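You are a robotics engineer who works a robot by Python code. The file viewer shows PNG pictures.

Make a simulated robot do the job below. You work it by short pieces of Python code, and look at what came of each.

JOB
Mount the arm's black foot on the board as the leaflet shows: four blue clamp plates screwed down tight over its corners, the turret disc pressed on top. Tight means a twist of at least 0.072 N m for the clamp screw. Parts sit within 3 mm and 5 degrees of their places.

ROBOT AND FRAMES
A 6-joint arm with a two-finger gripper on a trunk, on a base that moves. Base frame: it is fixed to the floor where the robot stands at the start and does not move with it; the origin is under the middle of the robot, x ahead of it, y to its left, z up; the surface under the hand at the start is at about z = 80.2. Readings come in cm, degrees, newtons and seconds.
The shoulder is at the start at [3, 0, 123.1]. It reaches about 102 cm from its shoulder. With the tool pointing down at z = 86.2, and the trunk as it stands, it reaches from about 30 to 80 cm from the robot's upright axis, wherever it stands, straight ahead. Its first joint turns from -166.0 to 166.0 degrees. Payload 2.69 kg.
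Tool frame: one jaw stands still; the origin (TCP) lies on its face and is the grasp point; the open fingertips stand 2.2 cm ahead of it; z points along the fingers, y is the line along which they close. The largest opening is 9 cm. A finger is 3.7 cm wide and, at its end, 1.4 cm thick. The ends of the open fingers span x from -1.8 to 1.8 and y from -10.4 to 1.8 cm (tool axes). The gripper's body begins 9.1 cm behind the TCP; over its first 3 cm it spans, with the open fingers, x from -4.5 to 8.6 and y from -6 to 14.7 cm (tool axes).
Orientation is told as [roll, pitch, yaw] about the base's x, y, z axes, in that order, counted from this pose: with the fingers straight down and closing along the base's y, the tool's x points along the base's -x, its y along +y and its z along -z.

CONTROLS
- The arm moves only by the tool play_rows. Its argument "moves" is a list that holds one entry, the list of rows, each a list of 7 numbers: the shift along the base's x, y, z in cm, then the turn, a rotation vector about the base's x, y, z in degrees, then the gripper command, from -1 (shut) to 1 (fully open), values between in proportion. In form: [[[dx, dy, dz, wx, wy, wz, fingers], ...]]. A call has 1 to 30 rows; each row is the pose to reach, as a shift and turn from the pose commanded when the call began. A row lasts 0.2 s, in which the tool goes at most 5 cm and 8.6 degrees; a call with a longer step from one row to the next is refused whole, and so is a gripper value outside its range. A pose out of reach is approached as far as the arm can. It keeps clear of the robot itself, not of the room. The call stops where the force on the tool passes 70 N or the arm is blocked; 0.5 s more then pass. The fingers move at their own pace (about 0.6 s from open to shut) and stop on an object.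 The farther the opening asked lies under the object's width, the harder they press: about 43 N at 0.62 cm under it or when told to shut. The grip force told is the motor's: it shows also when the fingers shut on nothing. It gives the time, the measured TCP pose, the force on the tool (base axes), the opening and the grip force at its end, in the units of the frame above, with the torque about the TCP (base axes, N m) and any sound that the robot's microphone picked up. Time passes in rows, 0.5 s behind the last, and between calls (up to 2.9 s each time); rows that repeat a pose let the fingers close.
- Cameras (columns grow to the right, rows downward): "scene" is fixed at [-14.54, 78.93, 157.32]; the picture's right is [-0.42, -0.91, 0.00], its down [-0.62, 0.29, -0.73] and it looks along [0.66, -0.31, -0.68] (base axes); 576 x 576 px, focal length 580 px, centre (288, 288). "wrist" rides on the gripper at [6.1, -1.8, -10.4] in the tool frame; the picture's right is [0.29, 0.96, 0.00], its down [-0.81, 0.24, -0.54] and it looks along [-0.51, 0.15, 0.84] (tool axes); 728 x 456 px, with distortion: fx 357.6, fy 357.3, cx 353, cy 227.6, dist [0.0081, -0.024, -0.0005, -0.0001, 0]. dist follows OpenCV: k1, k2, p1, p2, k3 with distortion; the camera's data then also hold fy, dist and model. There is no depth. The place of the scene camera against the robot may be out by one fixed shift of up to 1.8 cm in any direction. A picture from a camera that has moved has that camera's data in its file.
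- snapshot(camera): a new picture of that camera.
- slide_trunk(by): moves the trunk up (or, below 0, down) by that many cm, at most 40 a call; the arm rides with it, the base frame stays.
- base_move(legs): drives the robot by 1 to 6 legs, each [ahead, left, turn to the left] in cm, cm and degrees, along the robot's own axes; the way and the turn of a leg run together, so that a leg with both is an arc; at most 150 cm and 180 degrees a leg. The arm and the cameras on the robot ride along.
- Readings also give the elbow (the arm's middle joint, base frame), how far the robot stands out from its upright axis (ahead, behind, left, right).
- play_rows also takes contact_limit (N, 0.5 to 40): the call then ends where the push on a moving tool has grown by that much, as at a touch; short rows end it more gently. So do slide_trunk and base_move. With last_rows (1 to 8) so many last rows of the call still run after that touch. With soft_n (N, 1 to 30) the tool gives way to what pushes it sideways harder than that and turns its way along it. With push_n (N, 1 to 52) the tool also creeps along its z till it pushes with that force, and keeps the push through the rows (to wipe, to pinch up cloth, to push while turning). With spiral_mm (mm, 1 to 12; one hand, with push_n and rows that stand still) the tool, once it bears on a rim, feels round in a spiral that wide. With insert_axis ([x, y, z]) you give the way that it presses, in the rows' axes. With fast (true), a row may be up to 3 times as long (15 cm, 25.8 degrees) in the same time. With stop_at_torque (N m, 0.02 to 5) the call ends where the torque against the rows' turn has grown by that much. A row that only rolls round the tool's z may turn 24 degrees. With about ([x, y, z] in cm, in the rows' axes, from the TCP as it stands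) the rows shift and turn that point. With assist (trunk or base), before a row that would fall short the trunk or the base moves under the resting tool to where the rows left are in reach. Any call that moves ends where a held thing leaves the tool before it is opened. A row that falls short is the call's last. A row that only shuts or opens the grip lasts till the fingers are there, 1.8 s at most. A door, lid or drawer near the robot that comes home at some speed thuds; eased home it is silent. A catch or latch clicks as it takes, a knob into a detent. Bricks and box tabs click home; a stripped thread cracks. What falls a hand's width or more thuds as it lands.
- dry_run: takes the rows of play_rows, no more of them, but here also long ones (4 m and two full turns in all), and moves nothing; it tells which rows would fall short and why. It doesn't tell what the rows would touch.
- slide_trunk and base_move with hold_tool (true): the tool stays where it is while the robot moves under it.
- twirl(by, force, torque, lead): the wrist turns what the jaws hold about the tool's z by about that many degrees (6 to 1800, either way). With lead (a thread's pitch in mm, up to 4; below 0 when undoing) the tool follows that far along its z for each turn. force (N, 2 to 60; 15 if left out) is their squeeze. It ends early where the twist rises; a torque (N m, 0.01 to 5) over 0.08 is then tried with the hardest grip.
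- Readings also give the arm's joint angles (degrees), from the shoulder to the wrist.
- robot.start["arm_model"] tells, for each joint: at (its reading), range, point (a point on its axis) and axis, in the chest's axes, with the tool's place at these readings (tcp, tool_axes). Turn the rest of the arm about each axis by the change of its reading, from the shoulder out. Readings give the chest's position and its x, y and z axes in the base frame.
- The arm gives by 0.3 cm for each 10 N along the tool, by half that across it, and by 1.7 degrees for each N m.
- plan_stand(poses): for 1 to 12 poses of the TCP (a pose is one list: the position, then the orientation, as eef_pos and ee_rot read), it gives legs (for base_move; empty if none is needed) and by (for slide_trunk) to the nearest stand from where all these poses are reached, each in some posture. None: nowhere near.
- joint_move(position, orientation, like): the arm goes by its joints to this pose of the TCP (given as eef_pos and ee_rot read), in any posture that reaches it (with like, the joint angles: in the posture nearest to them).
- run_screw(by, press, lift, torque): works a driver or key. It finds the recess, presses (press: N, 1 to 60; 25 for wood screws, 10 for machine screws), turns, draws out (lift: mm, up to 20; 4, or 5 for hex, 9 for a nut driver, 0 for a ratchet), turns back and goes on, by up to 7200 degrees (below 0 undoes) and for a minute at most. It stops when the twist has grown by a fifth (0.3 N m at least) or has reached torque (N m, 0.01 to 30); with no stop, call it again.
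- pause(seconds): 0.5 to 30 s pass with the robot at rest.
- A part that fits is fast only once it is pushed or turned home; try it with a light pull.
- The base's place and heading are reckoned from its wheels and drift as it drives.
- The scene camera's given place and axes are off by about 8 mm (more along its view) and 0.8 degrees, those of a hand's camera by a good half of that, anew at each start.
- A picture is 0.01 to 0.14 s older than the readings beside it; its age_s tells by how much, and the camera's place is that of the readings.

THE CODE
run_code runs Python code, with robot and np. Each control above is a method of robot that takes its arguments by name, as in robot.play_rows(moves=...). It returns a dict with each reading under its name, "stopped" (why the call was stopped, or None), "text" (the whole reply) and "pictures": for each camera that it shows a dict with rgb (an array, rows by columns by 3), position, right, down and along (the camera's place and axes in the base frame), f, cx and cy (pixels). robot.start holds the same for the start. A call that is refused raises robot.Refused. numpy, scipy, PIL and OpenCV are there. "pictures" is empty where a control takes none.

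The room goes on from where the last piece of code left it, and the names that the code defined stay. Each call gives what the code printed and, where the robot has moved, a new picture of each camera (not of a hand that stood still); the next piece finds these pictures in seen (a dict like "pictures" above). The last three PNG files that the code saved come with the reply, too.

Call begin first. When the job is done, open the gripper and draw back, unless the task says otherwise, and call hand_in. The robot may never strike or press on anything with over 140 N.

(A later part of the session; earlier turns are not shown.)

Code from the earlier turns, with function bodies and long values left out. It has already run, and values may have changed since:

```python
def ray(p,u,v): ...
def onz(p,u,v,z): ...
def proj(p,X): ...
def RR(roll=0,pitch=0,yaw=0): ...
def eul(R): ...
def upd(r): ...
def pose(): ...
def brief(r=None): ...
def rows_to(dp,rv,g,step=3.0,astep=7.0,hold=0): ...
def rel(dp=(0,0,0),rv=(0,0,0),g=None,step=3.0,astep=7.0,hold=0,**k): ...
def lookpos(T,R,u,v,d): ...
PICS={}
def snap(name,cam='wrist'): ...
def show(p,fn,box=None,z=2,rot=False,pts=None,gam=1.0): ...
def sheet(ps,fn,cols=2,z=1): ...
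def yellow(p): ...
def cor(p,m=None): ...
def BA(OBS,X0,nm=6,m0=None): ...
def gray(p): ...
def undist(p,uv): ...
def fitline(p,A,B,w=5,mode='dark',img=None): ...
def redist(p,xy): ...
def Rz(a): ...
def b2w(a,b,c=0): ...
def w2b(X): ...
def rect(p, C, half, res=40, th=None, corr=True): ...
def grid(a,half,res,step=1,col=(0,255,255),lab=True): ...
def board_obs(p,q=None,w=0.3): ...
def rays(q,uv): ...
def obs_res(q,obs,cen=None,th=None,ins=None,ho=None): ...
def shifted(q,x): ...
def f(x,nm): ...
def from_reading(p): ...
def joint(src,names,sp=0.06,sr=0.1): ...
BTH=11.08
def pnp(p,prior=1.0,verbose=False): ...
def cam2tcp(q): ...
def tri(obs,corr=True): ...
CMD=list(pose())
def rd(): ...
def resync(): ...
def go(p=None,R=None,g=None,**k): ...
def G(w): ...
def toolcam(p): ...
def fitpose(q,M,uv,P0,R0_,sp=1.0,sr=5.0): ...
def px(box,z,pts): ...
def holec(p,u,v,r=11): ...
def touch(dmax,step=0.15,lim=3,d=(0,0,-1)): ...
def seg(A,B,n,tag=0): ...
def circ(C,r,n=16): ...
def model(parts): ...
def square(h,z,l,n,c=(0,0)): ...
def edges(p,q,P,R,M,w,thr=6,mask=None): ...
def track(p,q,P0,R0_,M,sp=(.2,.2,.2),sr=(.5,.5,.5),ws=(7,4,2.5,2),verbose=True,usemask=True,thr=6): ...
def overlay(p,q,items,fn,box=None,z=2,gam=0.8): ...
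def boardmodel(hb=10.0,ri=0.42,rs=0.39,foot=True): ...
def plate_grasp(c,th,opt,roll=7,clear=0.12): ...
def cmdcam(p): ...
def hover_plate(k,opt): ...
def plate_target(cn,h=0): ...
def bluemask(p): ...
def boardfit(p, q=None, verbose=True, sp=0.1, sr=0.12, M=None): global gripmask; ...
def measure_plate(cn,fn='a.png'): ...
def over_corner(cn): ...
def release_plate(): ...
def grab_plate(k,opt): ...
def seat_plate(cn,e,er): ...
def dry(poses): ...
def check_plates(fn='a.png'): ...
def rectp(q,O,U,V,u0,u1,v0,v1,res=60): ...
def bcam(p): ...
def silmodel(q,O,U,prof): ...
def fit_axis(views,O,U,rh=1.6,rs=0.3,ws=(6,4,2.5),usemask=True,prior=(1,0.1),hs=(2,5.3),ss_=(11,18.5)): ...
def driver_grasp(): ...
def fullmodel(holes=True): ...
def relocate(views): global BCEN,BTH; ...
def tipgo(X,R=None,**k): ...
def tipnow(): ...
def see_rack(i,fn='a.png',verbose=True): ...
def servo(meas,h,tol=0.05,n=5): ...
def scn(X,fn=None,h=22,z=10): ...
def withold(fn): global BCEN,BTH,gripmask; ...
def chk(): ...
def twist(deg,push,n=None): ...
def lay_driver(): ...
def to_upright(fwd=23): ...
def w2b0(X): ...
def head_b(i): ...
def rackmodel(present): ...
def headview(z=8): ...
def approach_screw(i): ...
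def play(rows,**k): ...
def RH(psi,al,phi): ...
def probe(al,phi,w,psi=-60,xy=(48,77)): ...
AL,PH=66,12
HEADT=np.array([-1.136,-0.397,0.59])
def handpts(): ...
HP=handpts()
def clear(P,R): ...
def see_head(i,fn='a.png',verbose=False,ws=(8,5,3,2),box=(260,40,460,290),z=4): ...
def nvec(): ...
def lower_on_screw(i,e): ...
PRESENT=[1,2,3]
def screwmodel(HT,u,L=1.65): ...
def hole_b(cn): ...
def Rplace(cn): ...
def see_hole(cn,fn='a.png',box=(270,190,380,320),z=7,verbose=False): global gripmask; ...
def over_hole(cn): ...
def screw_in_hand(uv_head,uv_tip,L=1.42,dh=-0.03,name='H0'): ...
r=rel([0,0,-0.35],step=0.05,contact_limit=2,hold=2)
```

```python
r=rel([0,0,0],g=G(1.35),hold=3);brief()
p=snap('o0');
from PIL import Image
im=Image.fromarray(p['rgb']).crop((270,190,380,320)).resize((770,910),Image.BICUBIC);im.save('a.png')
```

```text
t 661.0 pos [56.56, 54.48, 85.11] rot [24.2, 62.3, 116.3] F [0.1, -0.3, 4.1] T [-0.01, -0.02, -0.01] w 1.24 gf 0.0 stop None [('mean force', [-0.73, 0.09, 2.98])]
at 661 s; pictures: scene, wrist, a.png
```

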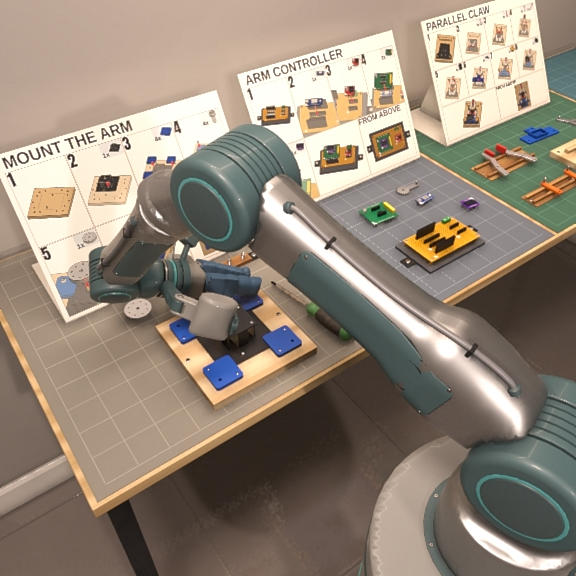

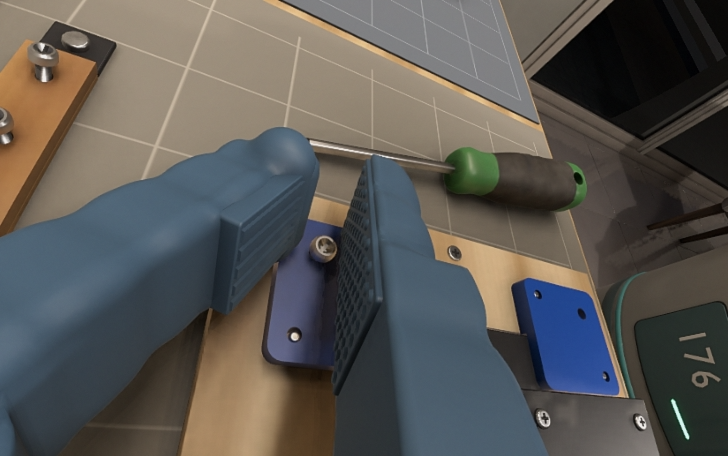

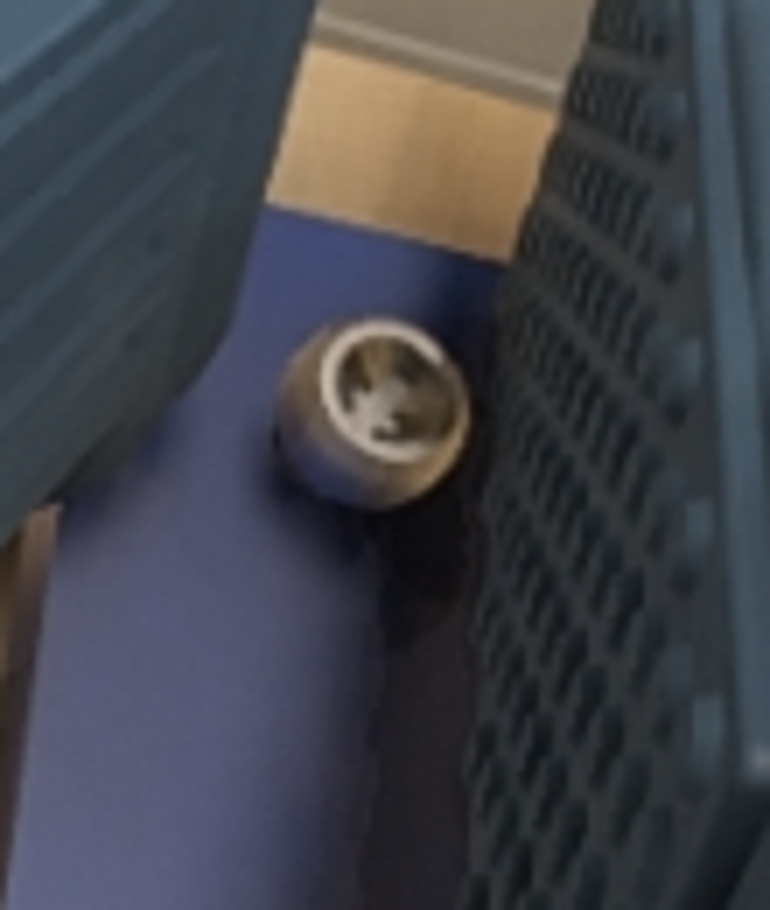

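```python
r=rel([0,0,0.3],step=0.1);r=rel([0,0,1.5],step=0.3,hold=1);brief()
p=snap('o1');Image.fromarray(p['rgb']).crop((230,220,370,360)).resize((840,840),Image.BICUBIC).save('a.png')
r=rel([0,0,7],step=1.5,hold=1);brief()
```

```text
t 663.1 pos [56.52, 54.39, 86.82] rot [24.4, 62.1, 116.5] F [0.3, 0.3, 0.6] T [0.01, 0.03, 0.0] w 1.33 gf 0.1 stop None []
t 664.5 pos [56.47, 54.47, 93.95] rot [24.3, 62.0, 116.5] F [-0.1, -0.3, 0.3] T [0.02, 0.02, 0.0] w 1.33 gf 0.1 stop None []
at 665 s; pictures: scene, wrist, a.png
```

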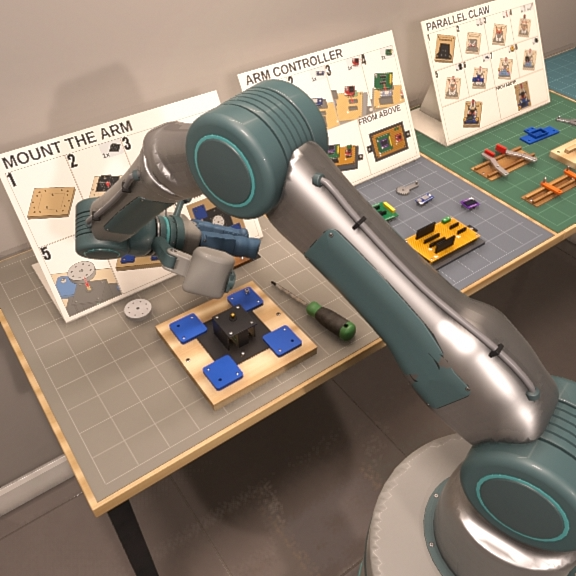

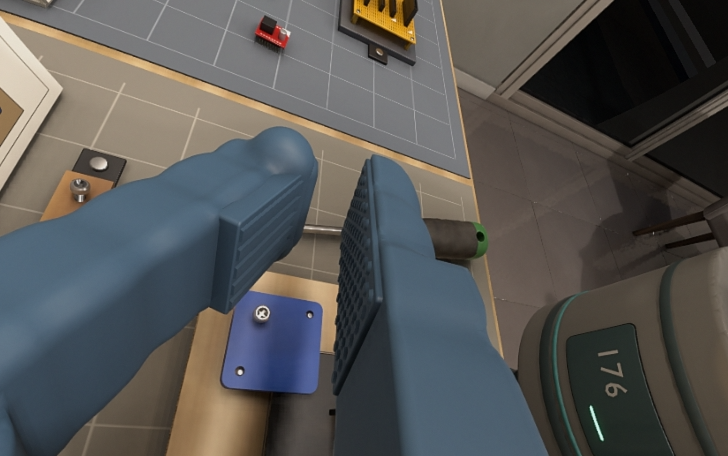

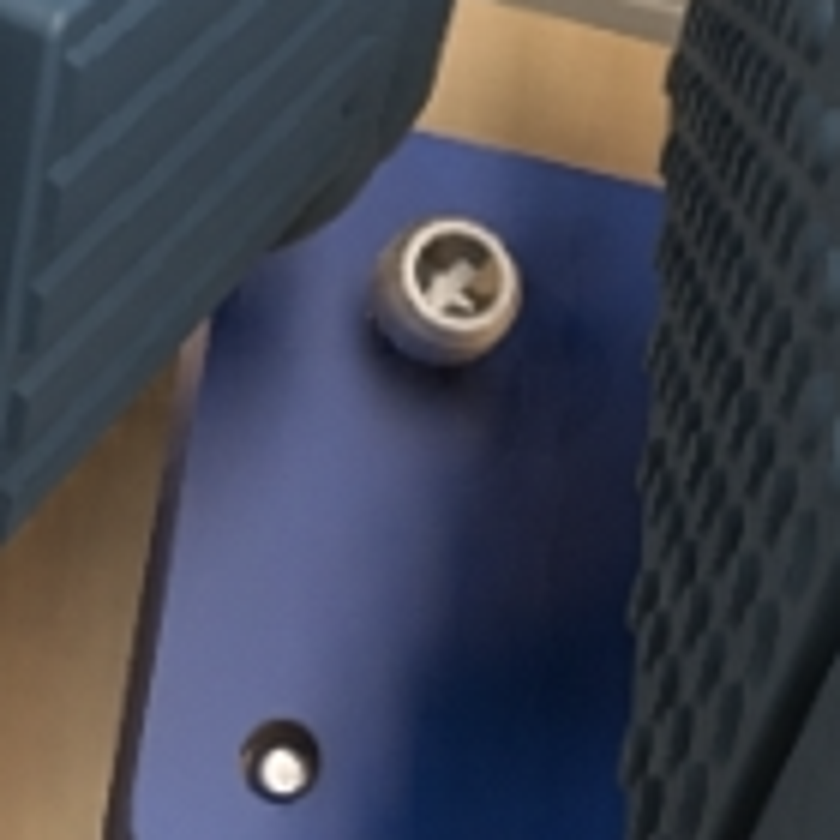

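```python
PLACED=['FR']
def clear2(P,R):
    L=np.array([w2b(P+R@c) for c in HP]);s=clear(P,R)
    for cn in PLACED:
        h=np.array(hole_b(cn));d=np.linalg.norm(np.maximum(0,np.maximum(h-[.45,.45,0]-L,L-h-[.45,.45,0.9])),axis=1).min();s+=' %s %.1f'%(cn,d)
    return s
def to_rack(i):
    Rs=RH(BTH-65,AL,PH);Ps=b2w(*head_b(i))-Rs@HEADT
    print(clear2(Ps,Rs))
    p0=CMD[0].copy();p0[2]=94;go(p0,step=1.5)
    go([Ps[0],Ps[1],94],Rs,g=G(1.35),step=1.5,astep=3)
    r=go(Ps+[0,0,2],Rs,step=0.7,contact_limit=3,hold=1);brief();print(r['joint angles'])
    return see_head(i)
Rs=RH(BTH-65,AL,PH)
for i in (1,2,3):
    Ps=b2w(*head_b(i))-Rs@HEADT;print(i,Ps,clear2(Ps,Rs))
print(dry([(np.r_[(b2w(*head_b(1))-Rs@HEADT)[:2],94],Rs),(b2w(*head_b(1))-Rs@HEADT,Rs)]))
```

```text
1 [66.895 57.005 83.367] leaflet 1.7 tower 2.9 board+plates 2.3 disc 2.4 driver 11.2 mat 1.5 FR 6.8
2 [67.478 54.062 83.367] leaflet 1.7 tower 3.8 board+plates 2.3 disc 3.9 driver 9.0 mat 1.5 FR 5.4
3 [68.062 51.12  83.367] leaflet 1.7 tower 3.3 board+plates 2.3 disc 4.0 driver 7.5 mat 1.5 FR 4.6
every row is in reach
None
at 665 s; pictures: scene, wrist
```

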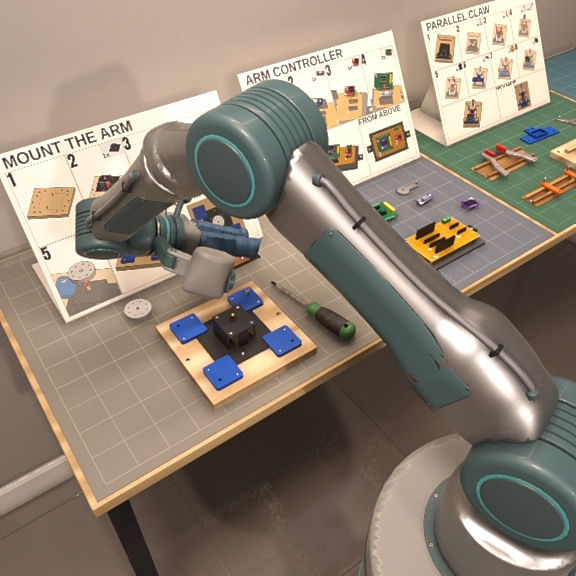

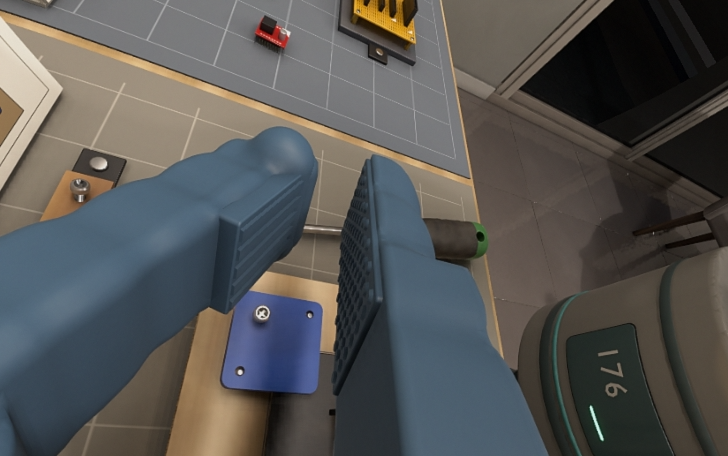

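```python
e=to_rack(1)
```

```text
leaflet 1.7 tower 2.9 board+plates 2.3 disc 2.4 driver 11.2 mat 1.5 FR 6.8
t 671.9 pos [67.09, 57.11, 85.56] rot [27.2, 63.1, 150.8] F [0.1, 0.5, -0.5] T [0.02, 0.04, 0.04] w 1.33 gf 0.1 stop None []
[-19.4, 59.2, 0.0, 83.2, -75.6, 70.9, -53.1]
hand-screw [0.194 0.03  2.091]
at 672 s; pictures: scene, wrist, a.png
```

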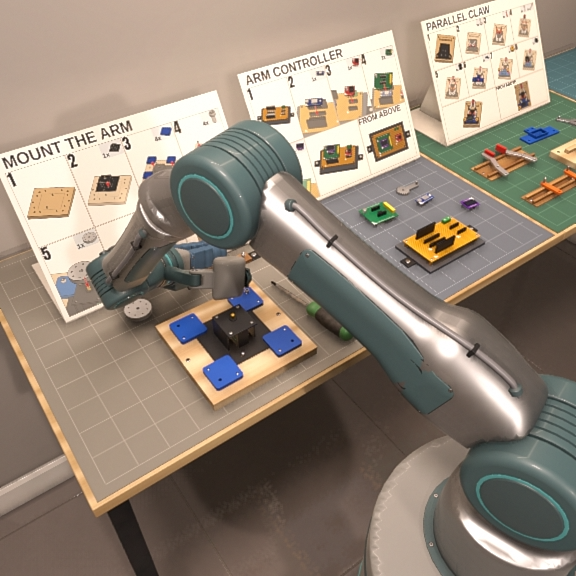

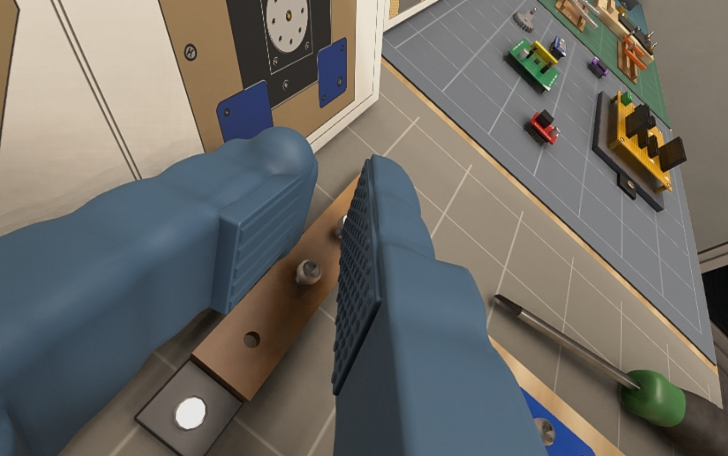

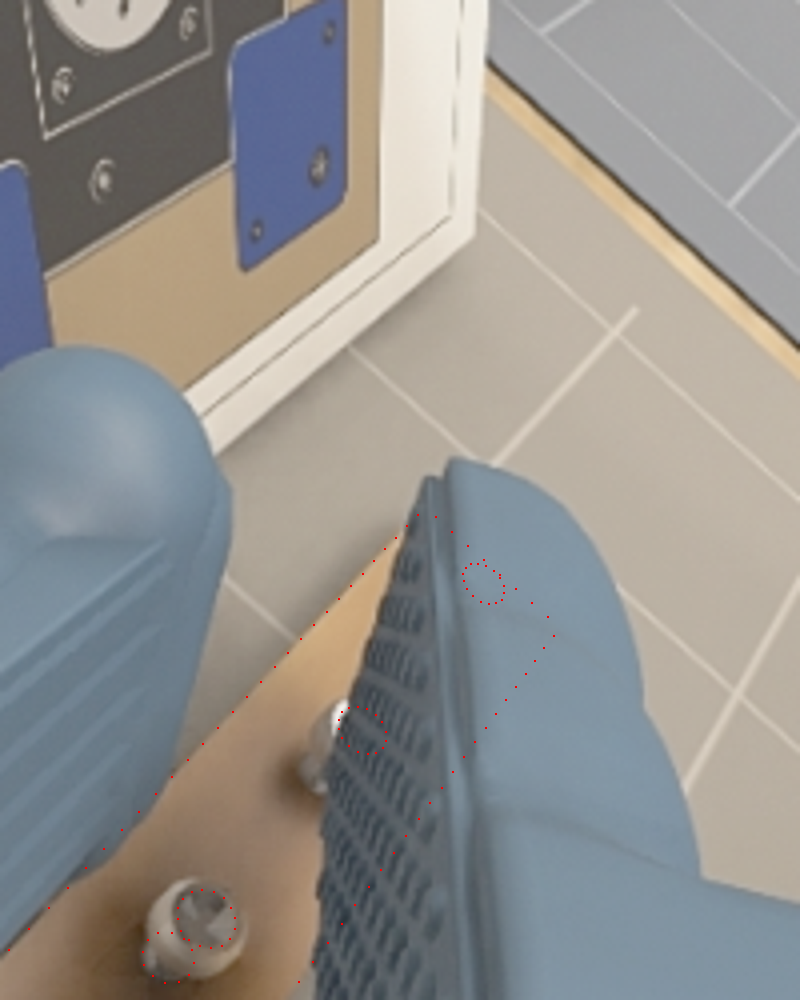

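```python
def rackmodel(present):
    parts=[seg((1.2*s_,-5.8,0),(1.2*s_,5.8,0),40) for s_ in(1,-1)]+[seg((-1,6*s_,0),(1,6*s_,0),8) for s_ in(1,-1)]
    parts+=[circ((0,4.5-3*i,1.05),0.29,16) for i in present]
    parts+=[circ((0,4.5-3*i,0),0.27,16) for i in range(4) if i not in PRESENT]
    return model(parts)
e=see_head(1,box=(170,200,390,420),z=4,verbose=True)
```

```text
track n 64 med 0.08 d [-0.056  0.02   0.028 -0.017 -0.025  0.061] sig [0.004 0.008 0.028 0.145 0.148 0.054]
hand-screw [0.194 0.027 2.083]
at 672 s; pictures: a.png
```

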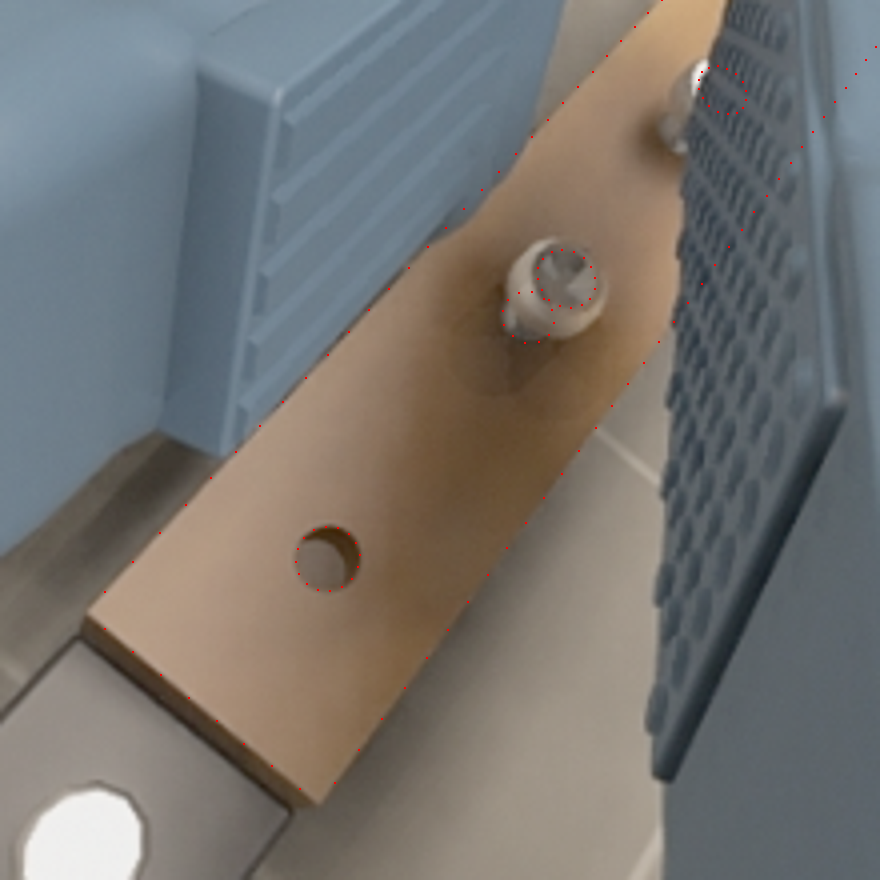

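```python
e=lower_on_screw(1,e)
```

```text
hand-screw [-0.106 -0.061  0.486]
hand-screw [-0.156 -0.039  0.279]
t 676.3 pos [66.81, 57.0, 83.34] rot [27.1, 63.1, 150.7] F [-1.0, -0.3, 2.6] T [0.0, -0.02, 0.01] w 1.33 gf 0.1 stop None [('mean force', [-0.38, -0.12, 1.06])]
hand-screw [-0.053 -0.042  0.082]
along pad normal 0.06 heading 0.02
at 676 s; pictures: scene, wrist, a.png
```

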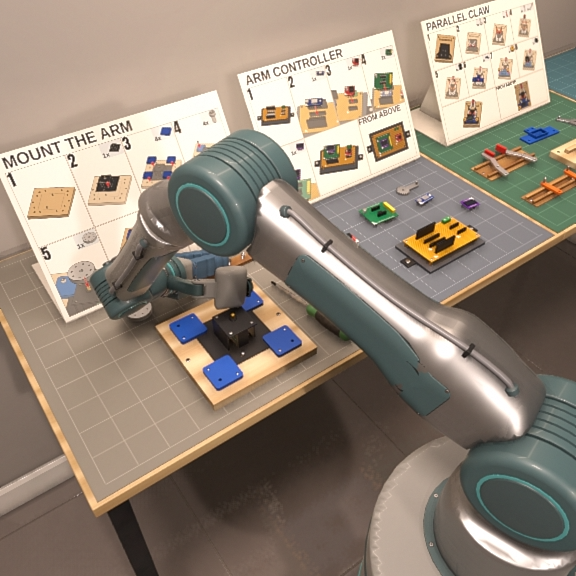

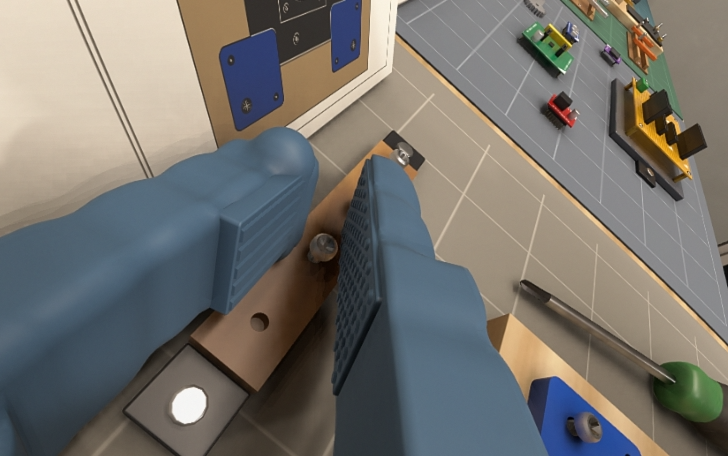

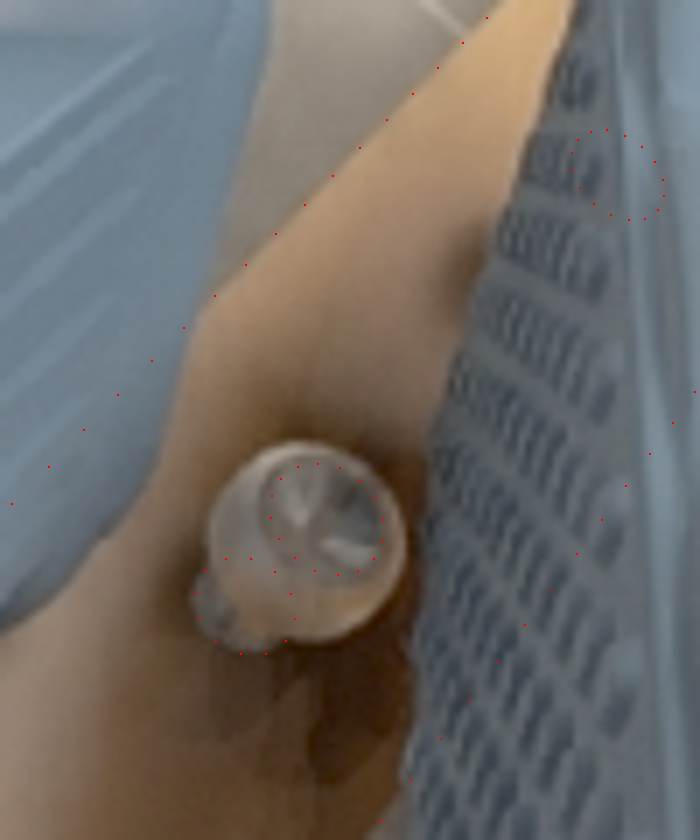

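```python
n,h=nvec()
r=rel(-n*0.06,step=0.1,hold=1)
r=rel([0,0,0],g=G(0.82),hold=4);brief();e=see_head(1,box=(280,190,380,290),z=8)
print('along pad normal %.2f heading %.2f'%(n@Rz(BTH)@e,h@Rz(BTH)@e))
```

```text
t 678.2 pos [66.81, 57.04, 83.47] rot [27.3, 63.1, 150.9] F [0.8, 0.1, -0.8] T [0.03, 0.0, -0.01] w 0.89 gf 1.3 stop None [('mean force', [-0.01, -0.08, 0.45])]
hand-screw [ 0.007 -0.035  0.014]
along pad normal 0.01 heading 0.04
at 678 s; pictures: scene, wrist, a.png
```

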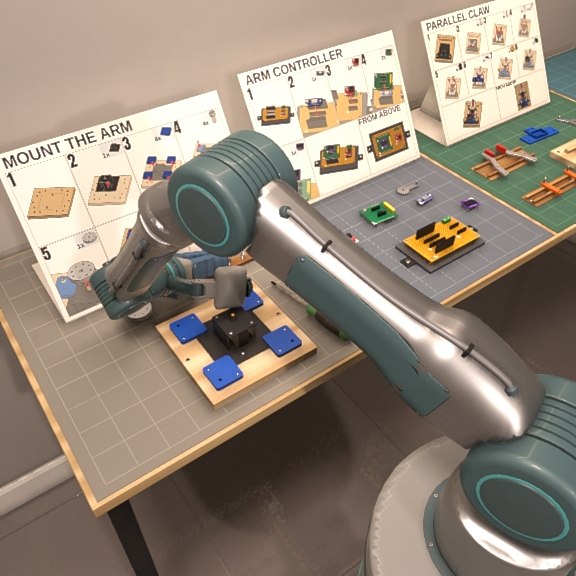

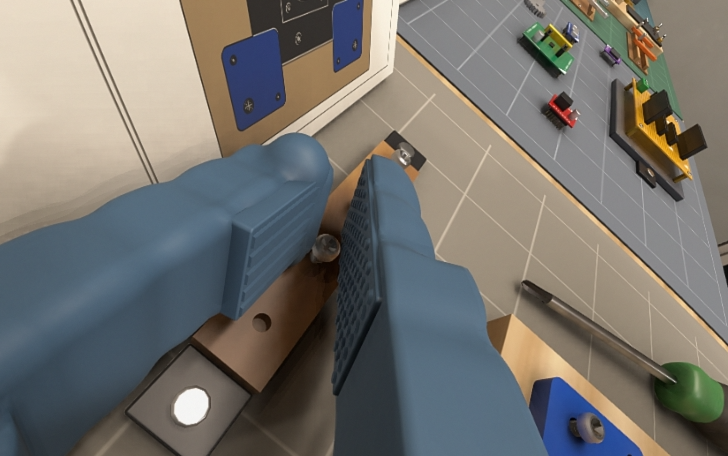

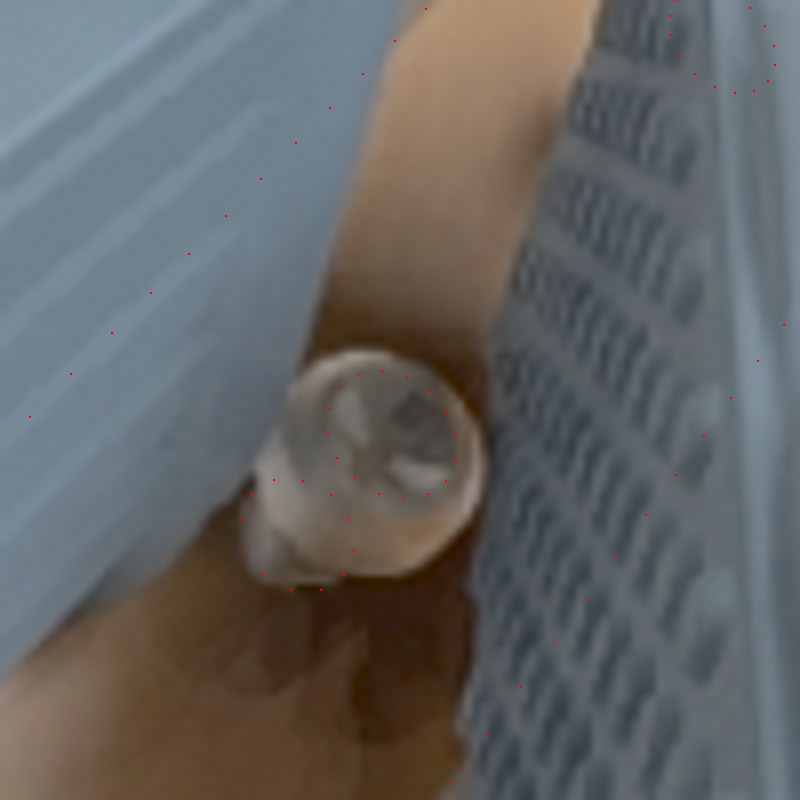

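```python
r=rel([0,0,0],g=G(0.52),hold=4);brief();e=see_head(1,fn='a.png',box=(280,190,380,290),z=8)
r=rel([0,0,0.35],step=0.07,hold=1);brief()
r=rel([0,0,0.55],step=0.1,hold=1);brief();e=see_head(1,fn='b.png',box=(280,190,380,290),z=8)
```

```text
t 679.6 pos [66.79, 56.99, 83.55] rot [27.6, 63.1, 151.1] F [0.5, -1.1, -0.1] T [0.0, 0.0, 0.0] w 0.77 gf 26.4 stop None [('mean force', [-0.18, -0.04, 0.12])]
hand-screw [0.002 0.029 0.052]
t 681.1 pos [66.86, 57.16, 83.7] rot [27.6, 63.1, 151.0] F [-0.4, 0.2, -0.3] T [0.0, 0.02, 0.0] w 0.77 gf 26.3 stop None []
t 682.6 pos [66.71, 57.14, 84.26] rot [27.6, 63.1, 151.0] F [0.5, 0.1, -1.6] T [0.0, 0.0, 0.03] w 0.77 gf 26.2 stop None []
hand-screw [-0.076  0.004  0.913]
at 683 s; pictures: scene, wrist, a.png, b.png
```

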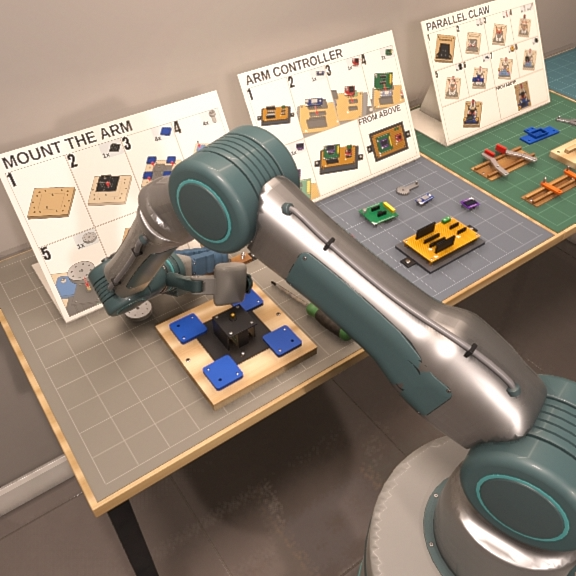

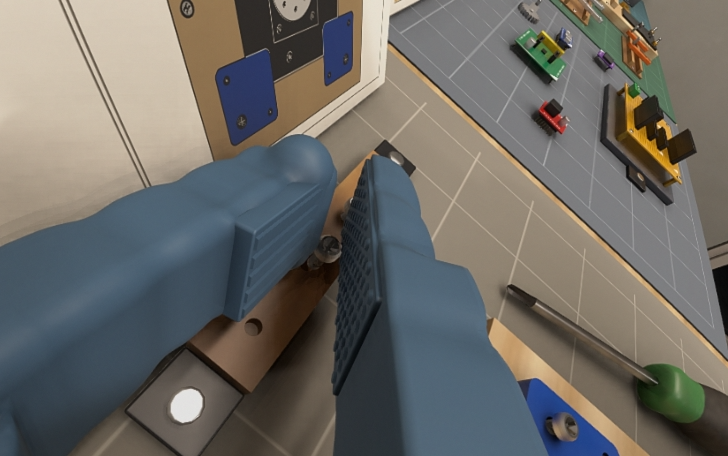

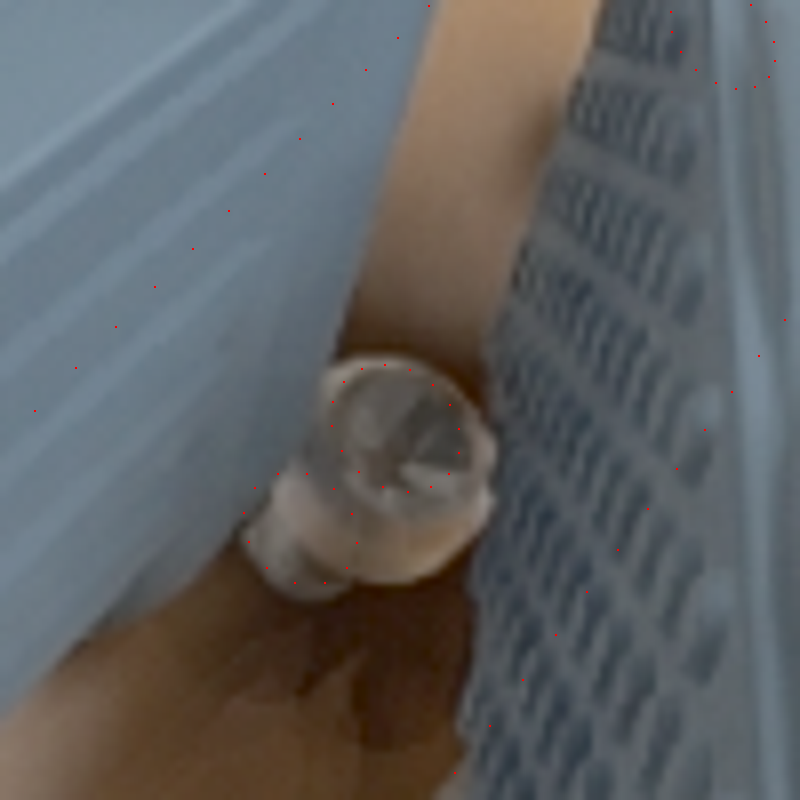

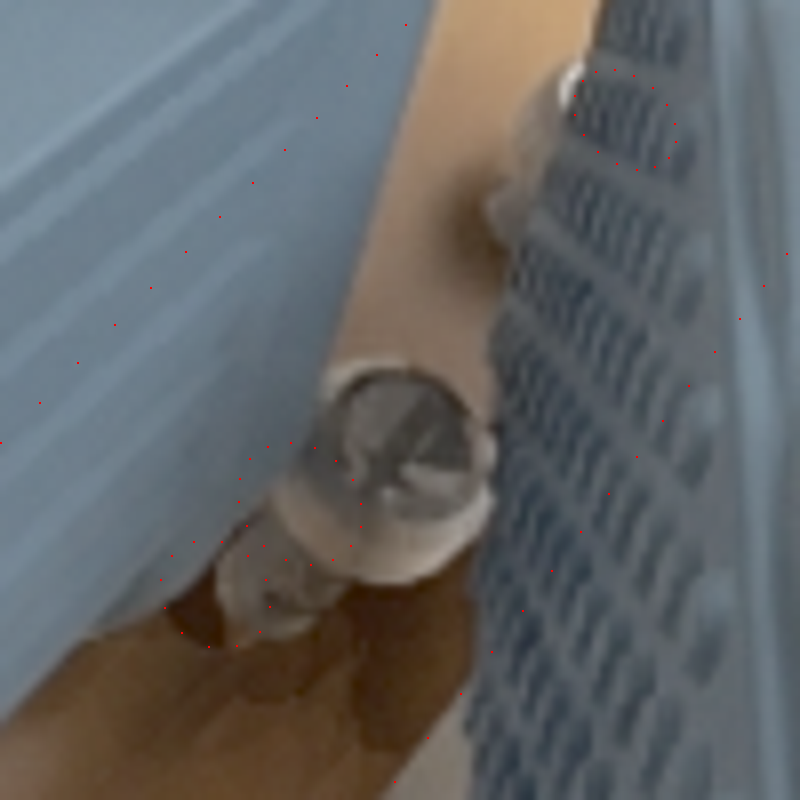

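```python
r=rel([0,0,1.5],step=0.3);r=rel([0,0,8],step=1.2,hold=2);brief()
PRESENT.remove(1)
H00=PICS['H0']
p=snap('H0')
def crop(p,box,z,fn,gam=0.6):
    a=(np.array(Image.fromarray(p['rgb']).crop(box).resize(((box[2]-box[0])*z,(box[3]-box[1])*z),Image.BICUBIC))/255.)**gam
    im=Image.fromarray((a*255).astype('uint8'))
    if fn: im.save(fn)
    return im
from PIL import ImageDraw
def ticks(im,box,z,st=5):
    d=ImageDraw.Draw(im)
    for u in range(box[0],box[2],st):
        for v in range(box[1],box[3],st):
            x,y=(u-box[0]+.5)*z,(v-box[1]+.5)*z;d.ellipse([x-1,y-1,x+1,y+1],fill=(255,0,0))
    for u in range(box[0],box[2],10):d.text(((u-box[0]+.5)*z,0),str(u),fill=(255,255,0))
    for v in range(box[1],box[3],10):d.text((0,(v-box[1]+.5)*z),str(v),fill=(255,255,0))
    return im
bx=(300,225,350,275)
A=ticks(crop(H00,bx,14,None),bx,14);B_=ticks(crop(p,bx,14,None),bx,14)
W=Image.new('RGB',(1400,700));W.paste(A,(0,0));W.paste(B_,(700,0));W.save('a.png')
```

```text
t 685.9 pos [66.84, 57.0, 93.85] rot [27.5, 63.2, 151.1] F [0.2, -0.6, 0.4] T [-0.04, 0.0, -0.01] w 0.77 gf 25.8 stop None [('mean force', [0.31, -0.03, 0.04])]
at 686 s; pictures: scene, wrist, a.png
```

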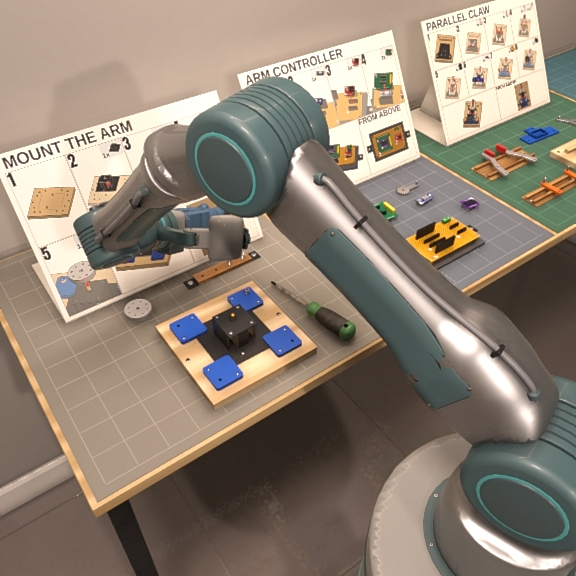

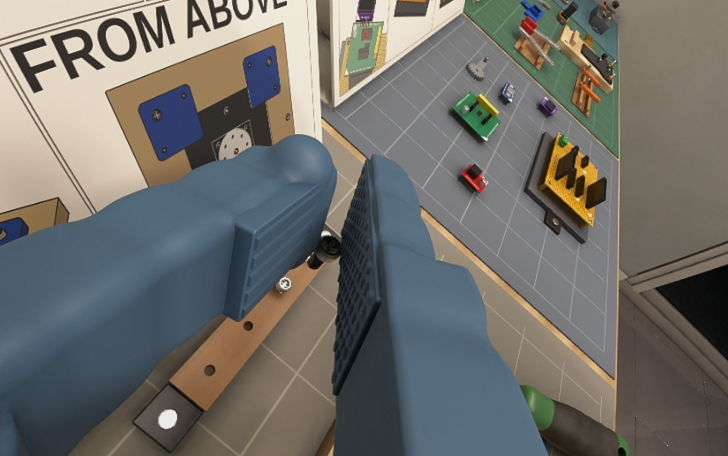

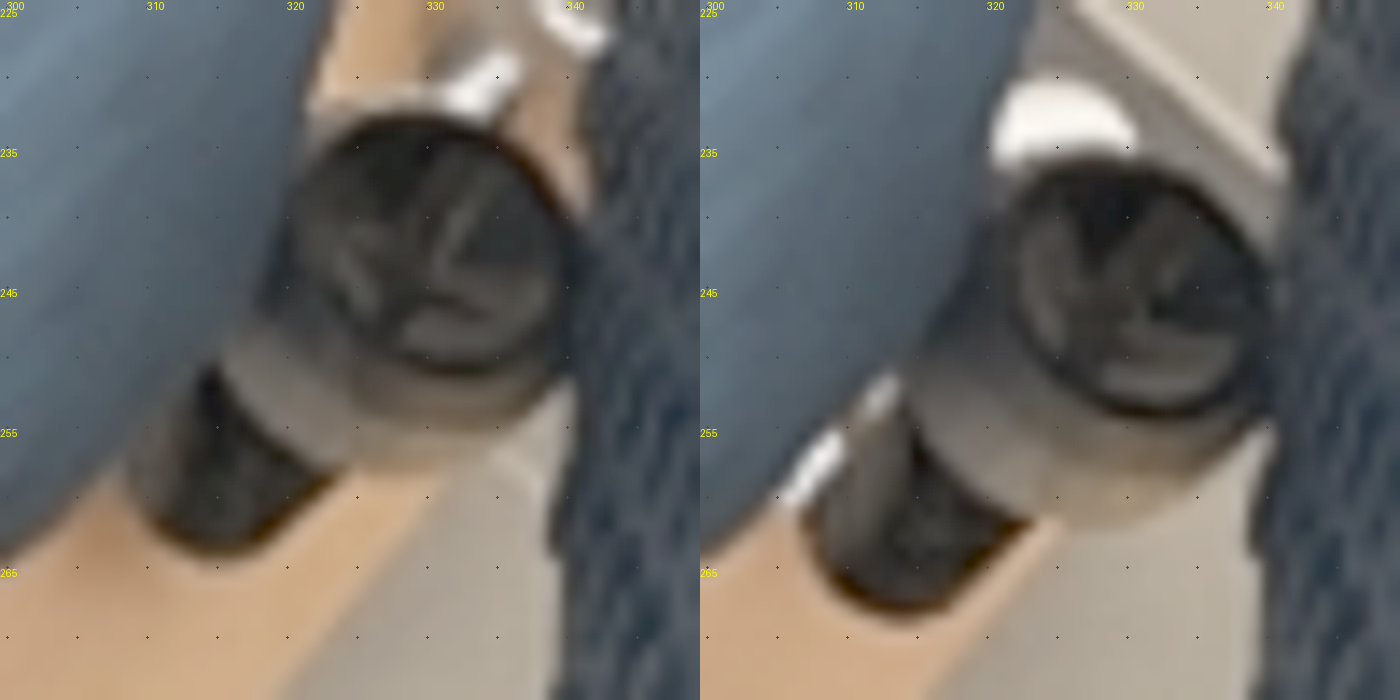

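```python
HT,TP,AXS=screw_in_hand((330.5,245.5),(313.6,262.5),dh=-0.07)
R=Rplace('FL');P=b2w(*hole_b('FL'))-R@TP;print(clear2(P-[0,0,0.5],R))
print(dry([(np.r_[P[:2],94],R),(P,R)]))
```

```text
head [-1.229 -0.329  0.593] tip [-2.505 -0.656  1.123] axis in pick frame [ 1.381 -1.316]
leaflet 11.5 tower 6.4 board+plates 1.0 disc 5.0 driver 23.2 mat 3.0 FR 15.7
every row is in reach
None
at 686 s; pictures: scene, wrist
```

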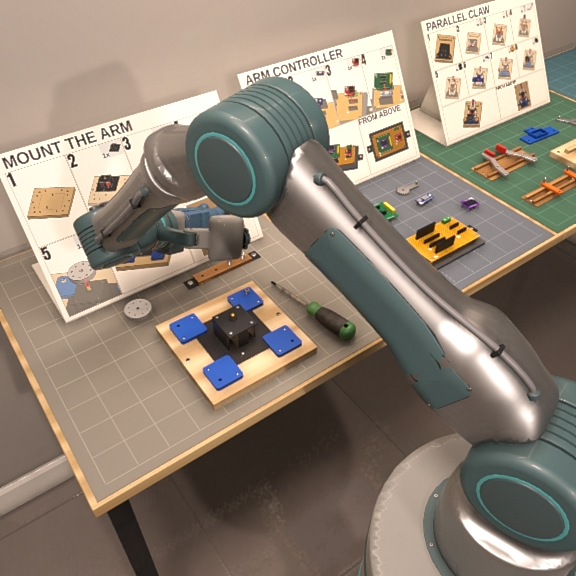

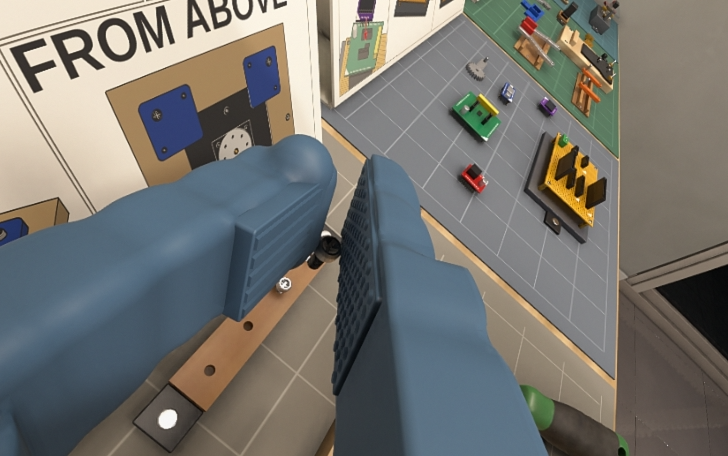

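```python
HT,TP,AXS=screw_in_hand((330.5,245.5),(313.6,262.5),dh=-0.05)
over_hole('FL');see_hole.im.save('b.png')
e=servo(lambda:see_hole('FL'),0.3,tol=0.04,n=6)
```

```text
head [-1.215 -0.332  0.573] tip [-2.49  -0.658  1.105] axis in pick frame [ 1.313 -1.277]
leaflet 11.5 tower 6.4 board+plates 1.0 disc 5.0 driver 23.1 mat 3.0
t 692.6 pos [54.04, 68.19, 86.41] rot [31.4, 64.0, 154.9] F [0.3, -0.2, 0.4] T [-0.02, 0.0, 0.02] w 0.77 gf 26.2 stop None []
[-35.3, 55.7, 0.0, 91.1, -65.4, 79.7, -46.6]
track n 29 med 0.15 d [ 0.034  0.049  0.044 -0.017  0.002  0.194] sig [0.01  0.024 0.041 0.147 0.148 0.248]
tip-hole [-0.014 -0.089  0.9  ] n 29
tip-hole [-0.016 -0.088  0.902] n 29
tip-hole [0.018 0.016 0.32 ] n 27
at 694 s; pictures: scene, wrist, b.png, a.png
```

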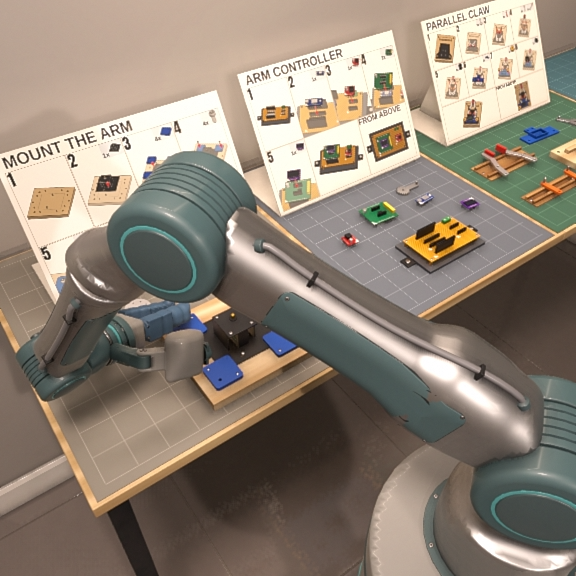

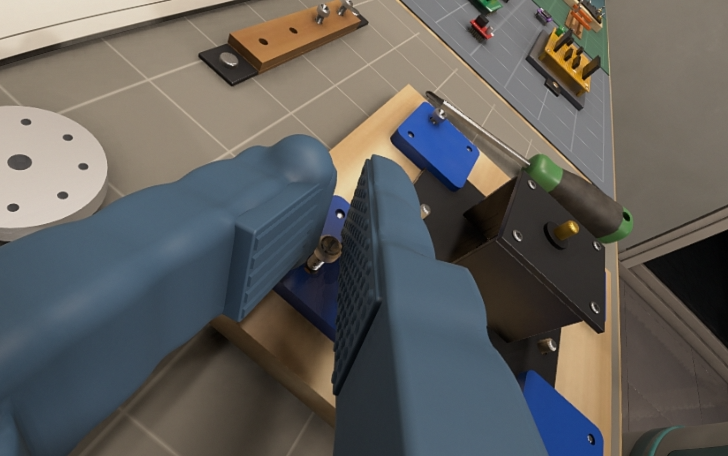

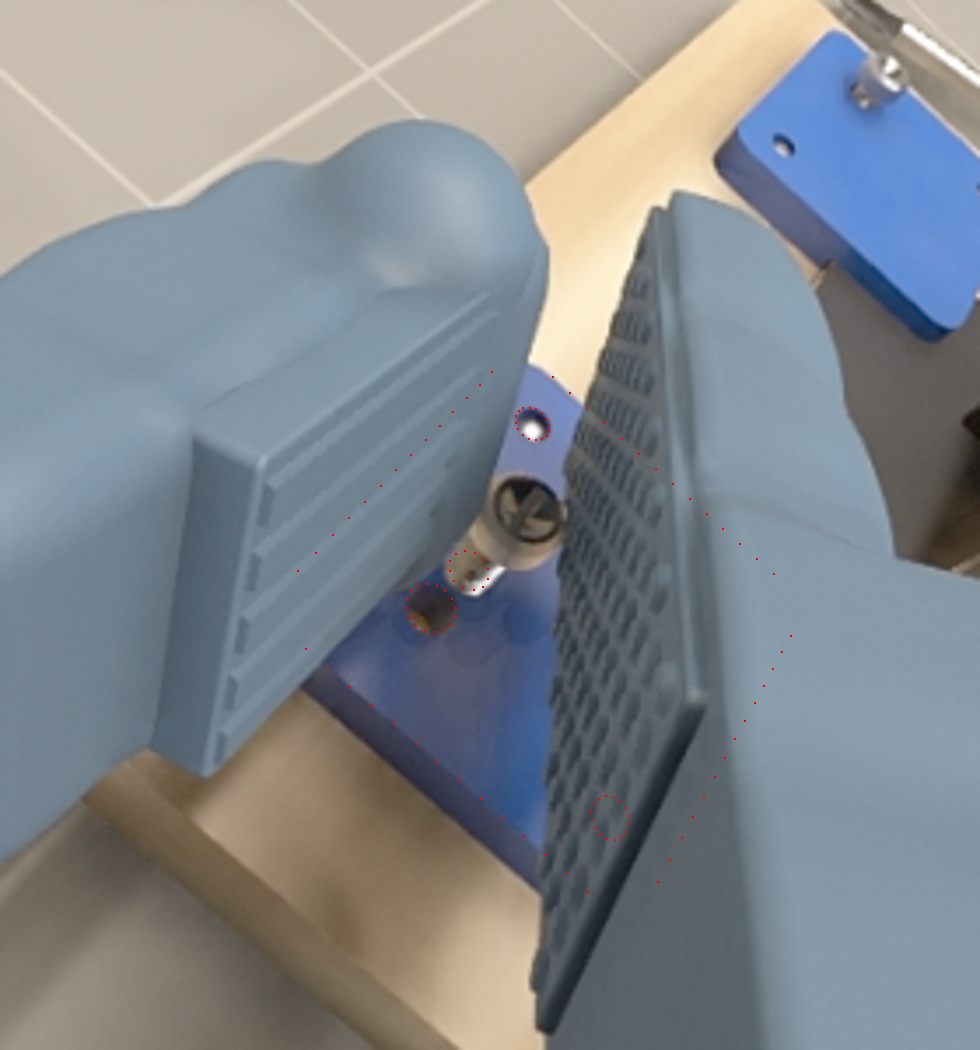

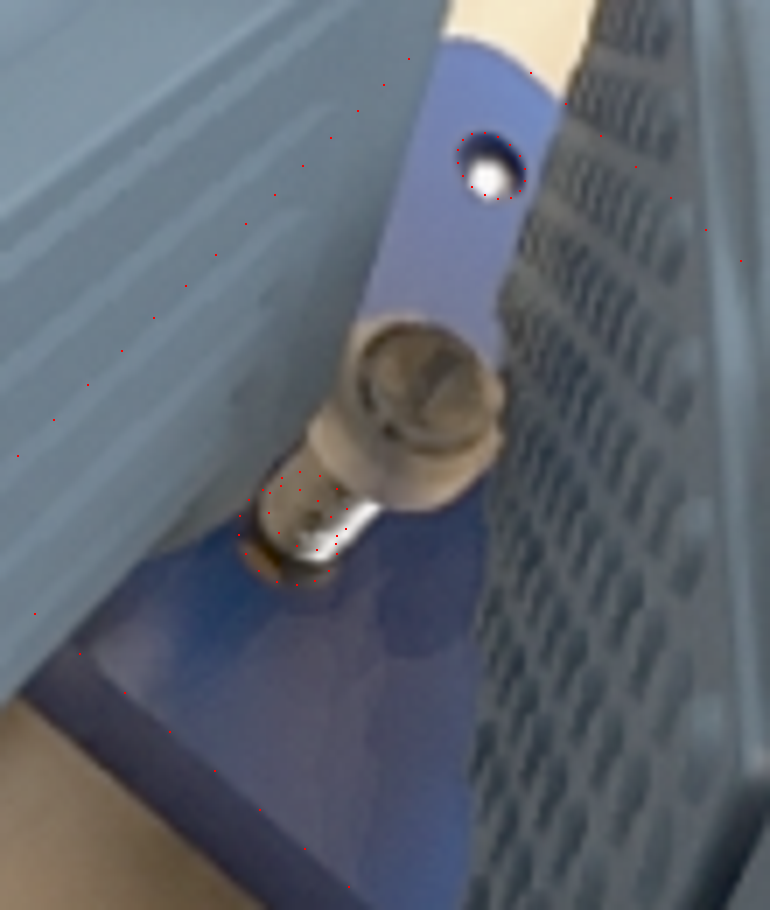

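```python
def sink(cn,e):
    B=Rz(BTH)
    r=rel(B@np.array([-.6*e[0],-.6*e[1],0.07-e[2]]),step=0.05,contact_limit=2,hold=2);brief();e=see_hole(cn)
    if r['stopped']:return e,r
    r=rel(B@np.array([-.5*e[0],-.5*e[1],-0.25]),step=0.05,contact_limit=2,hold=2);brief();e=see_hole(cn)
    if r['stopped']:return e,r
    r=rel([0,0,-0.4],step=0.05,contact_limit=2,hold=2);brief();e=see_hole(cn)
    return e,r
e,r=sink('FL',e)
```

```text
t 695.3 pos [54.07, 68.22, 85.75] rot [31.4, 64.1, 154.9] F [0.2, -0.1, 0.1] T [-0.02, 0.06, 0.02] w 0.77 gf 26.2 stop None [('mean force', [0.02, 0.03, -0.04])]
tip-hole [ 0.09  -0.016  0.143] n 25
t 697.2 pos [53.94, 68.13, 85.37] rot [31.4, 64.1, 154.9] F [-0.7, 0.2, 0.2] T [-0.01, 0.01, -0.03] w 0.77 gf 26.0 stop None [('mean force', [0.14, 0.26, 0.14])]
tip-hole [-0.106  0.006 -0.156] n 24
STOP stopped in row 9: the force on the tool changed by as much as was asked; the commanded pose now lies on the row's line, as far along as the tool got
t 699.6 pos [53.99, 68.21, 84.98] rot [31.4, 64.1, 154.8] F [-1.6, 0.2, 1.3] T [0.04, 0.0, 0.0] w 0.77 gf 25.8 stop stopped in row 9: the force on the tool changed by as much as was asked; the commanded pose now lies on the row's line, as far along as the tool got []
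tip-hole [ 0.162 -0.022 -0.469] n 18
at 700 s; pictures: scene, wrist, a.png
```

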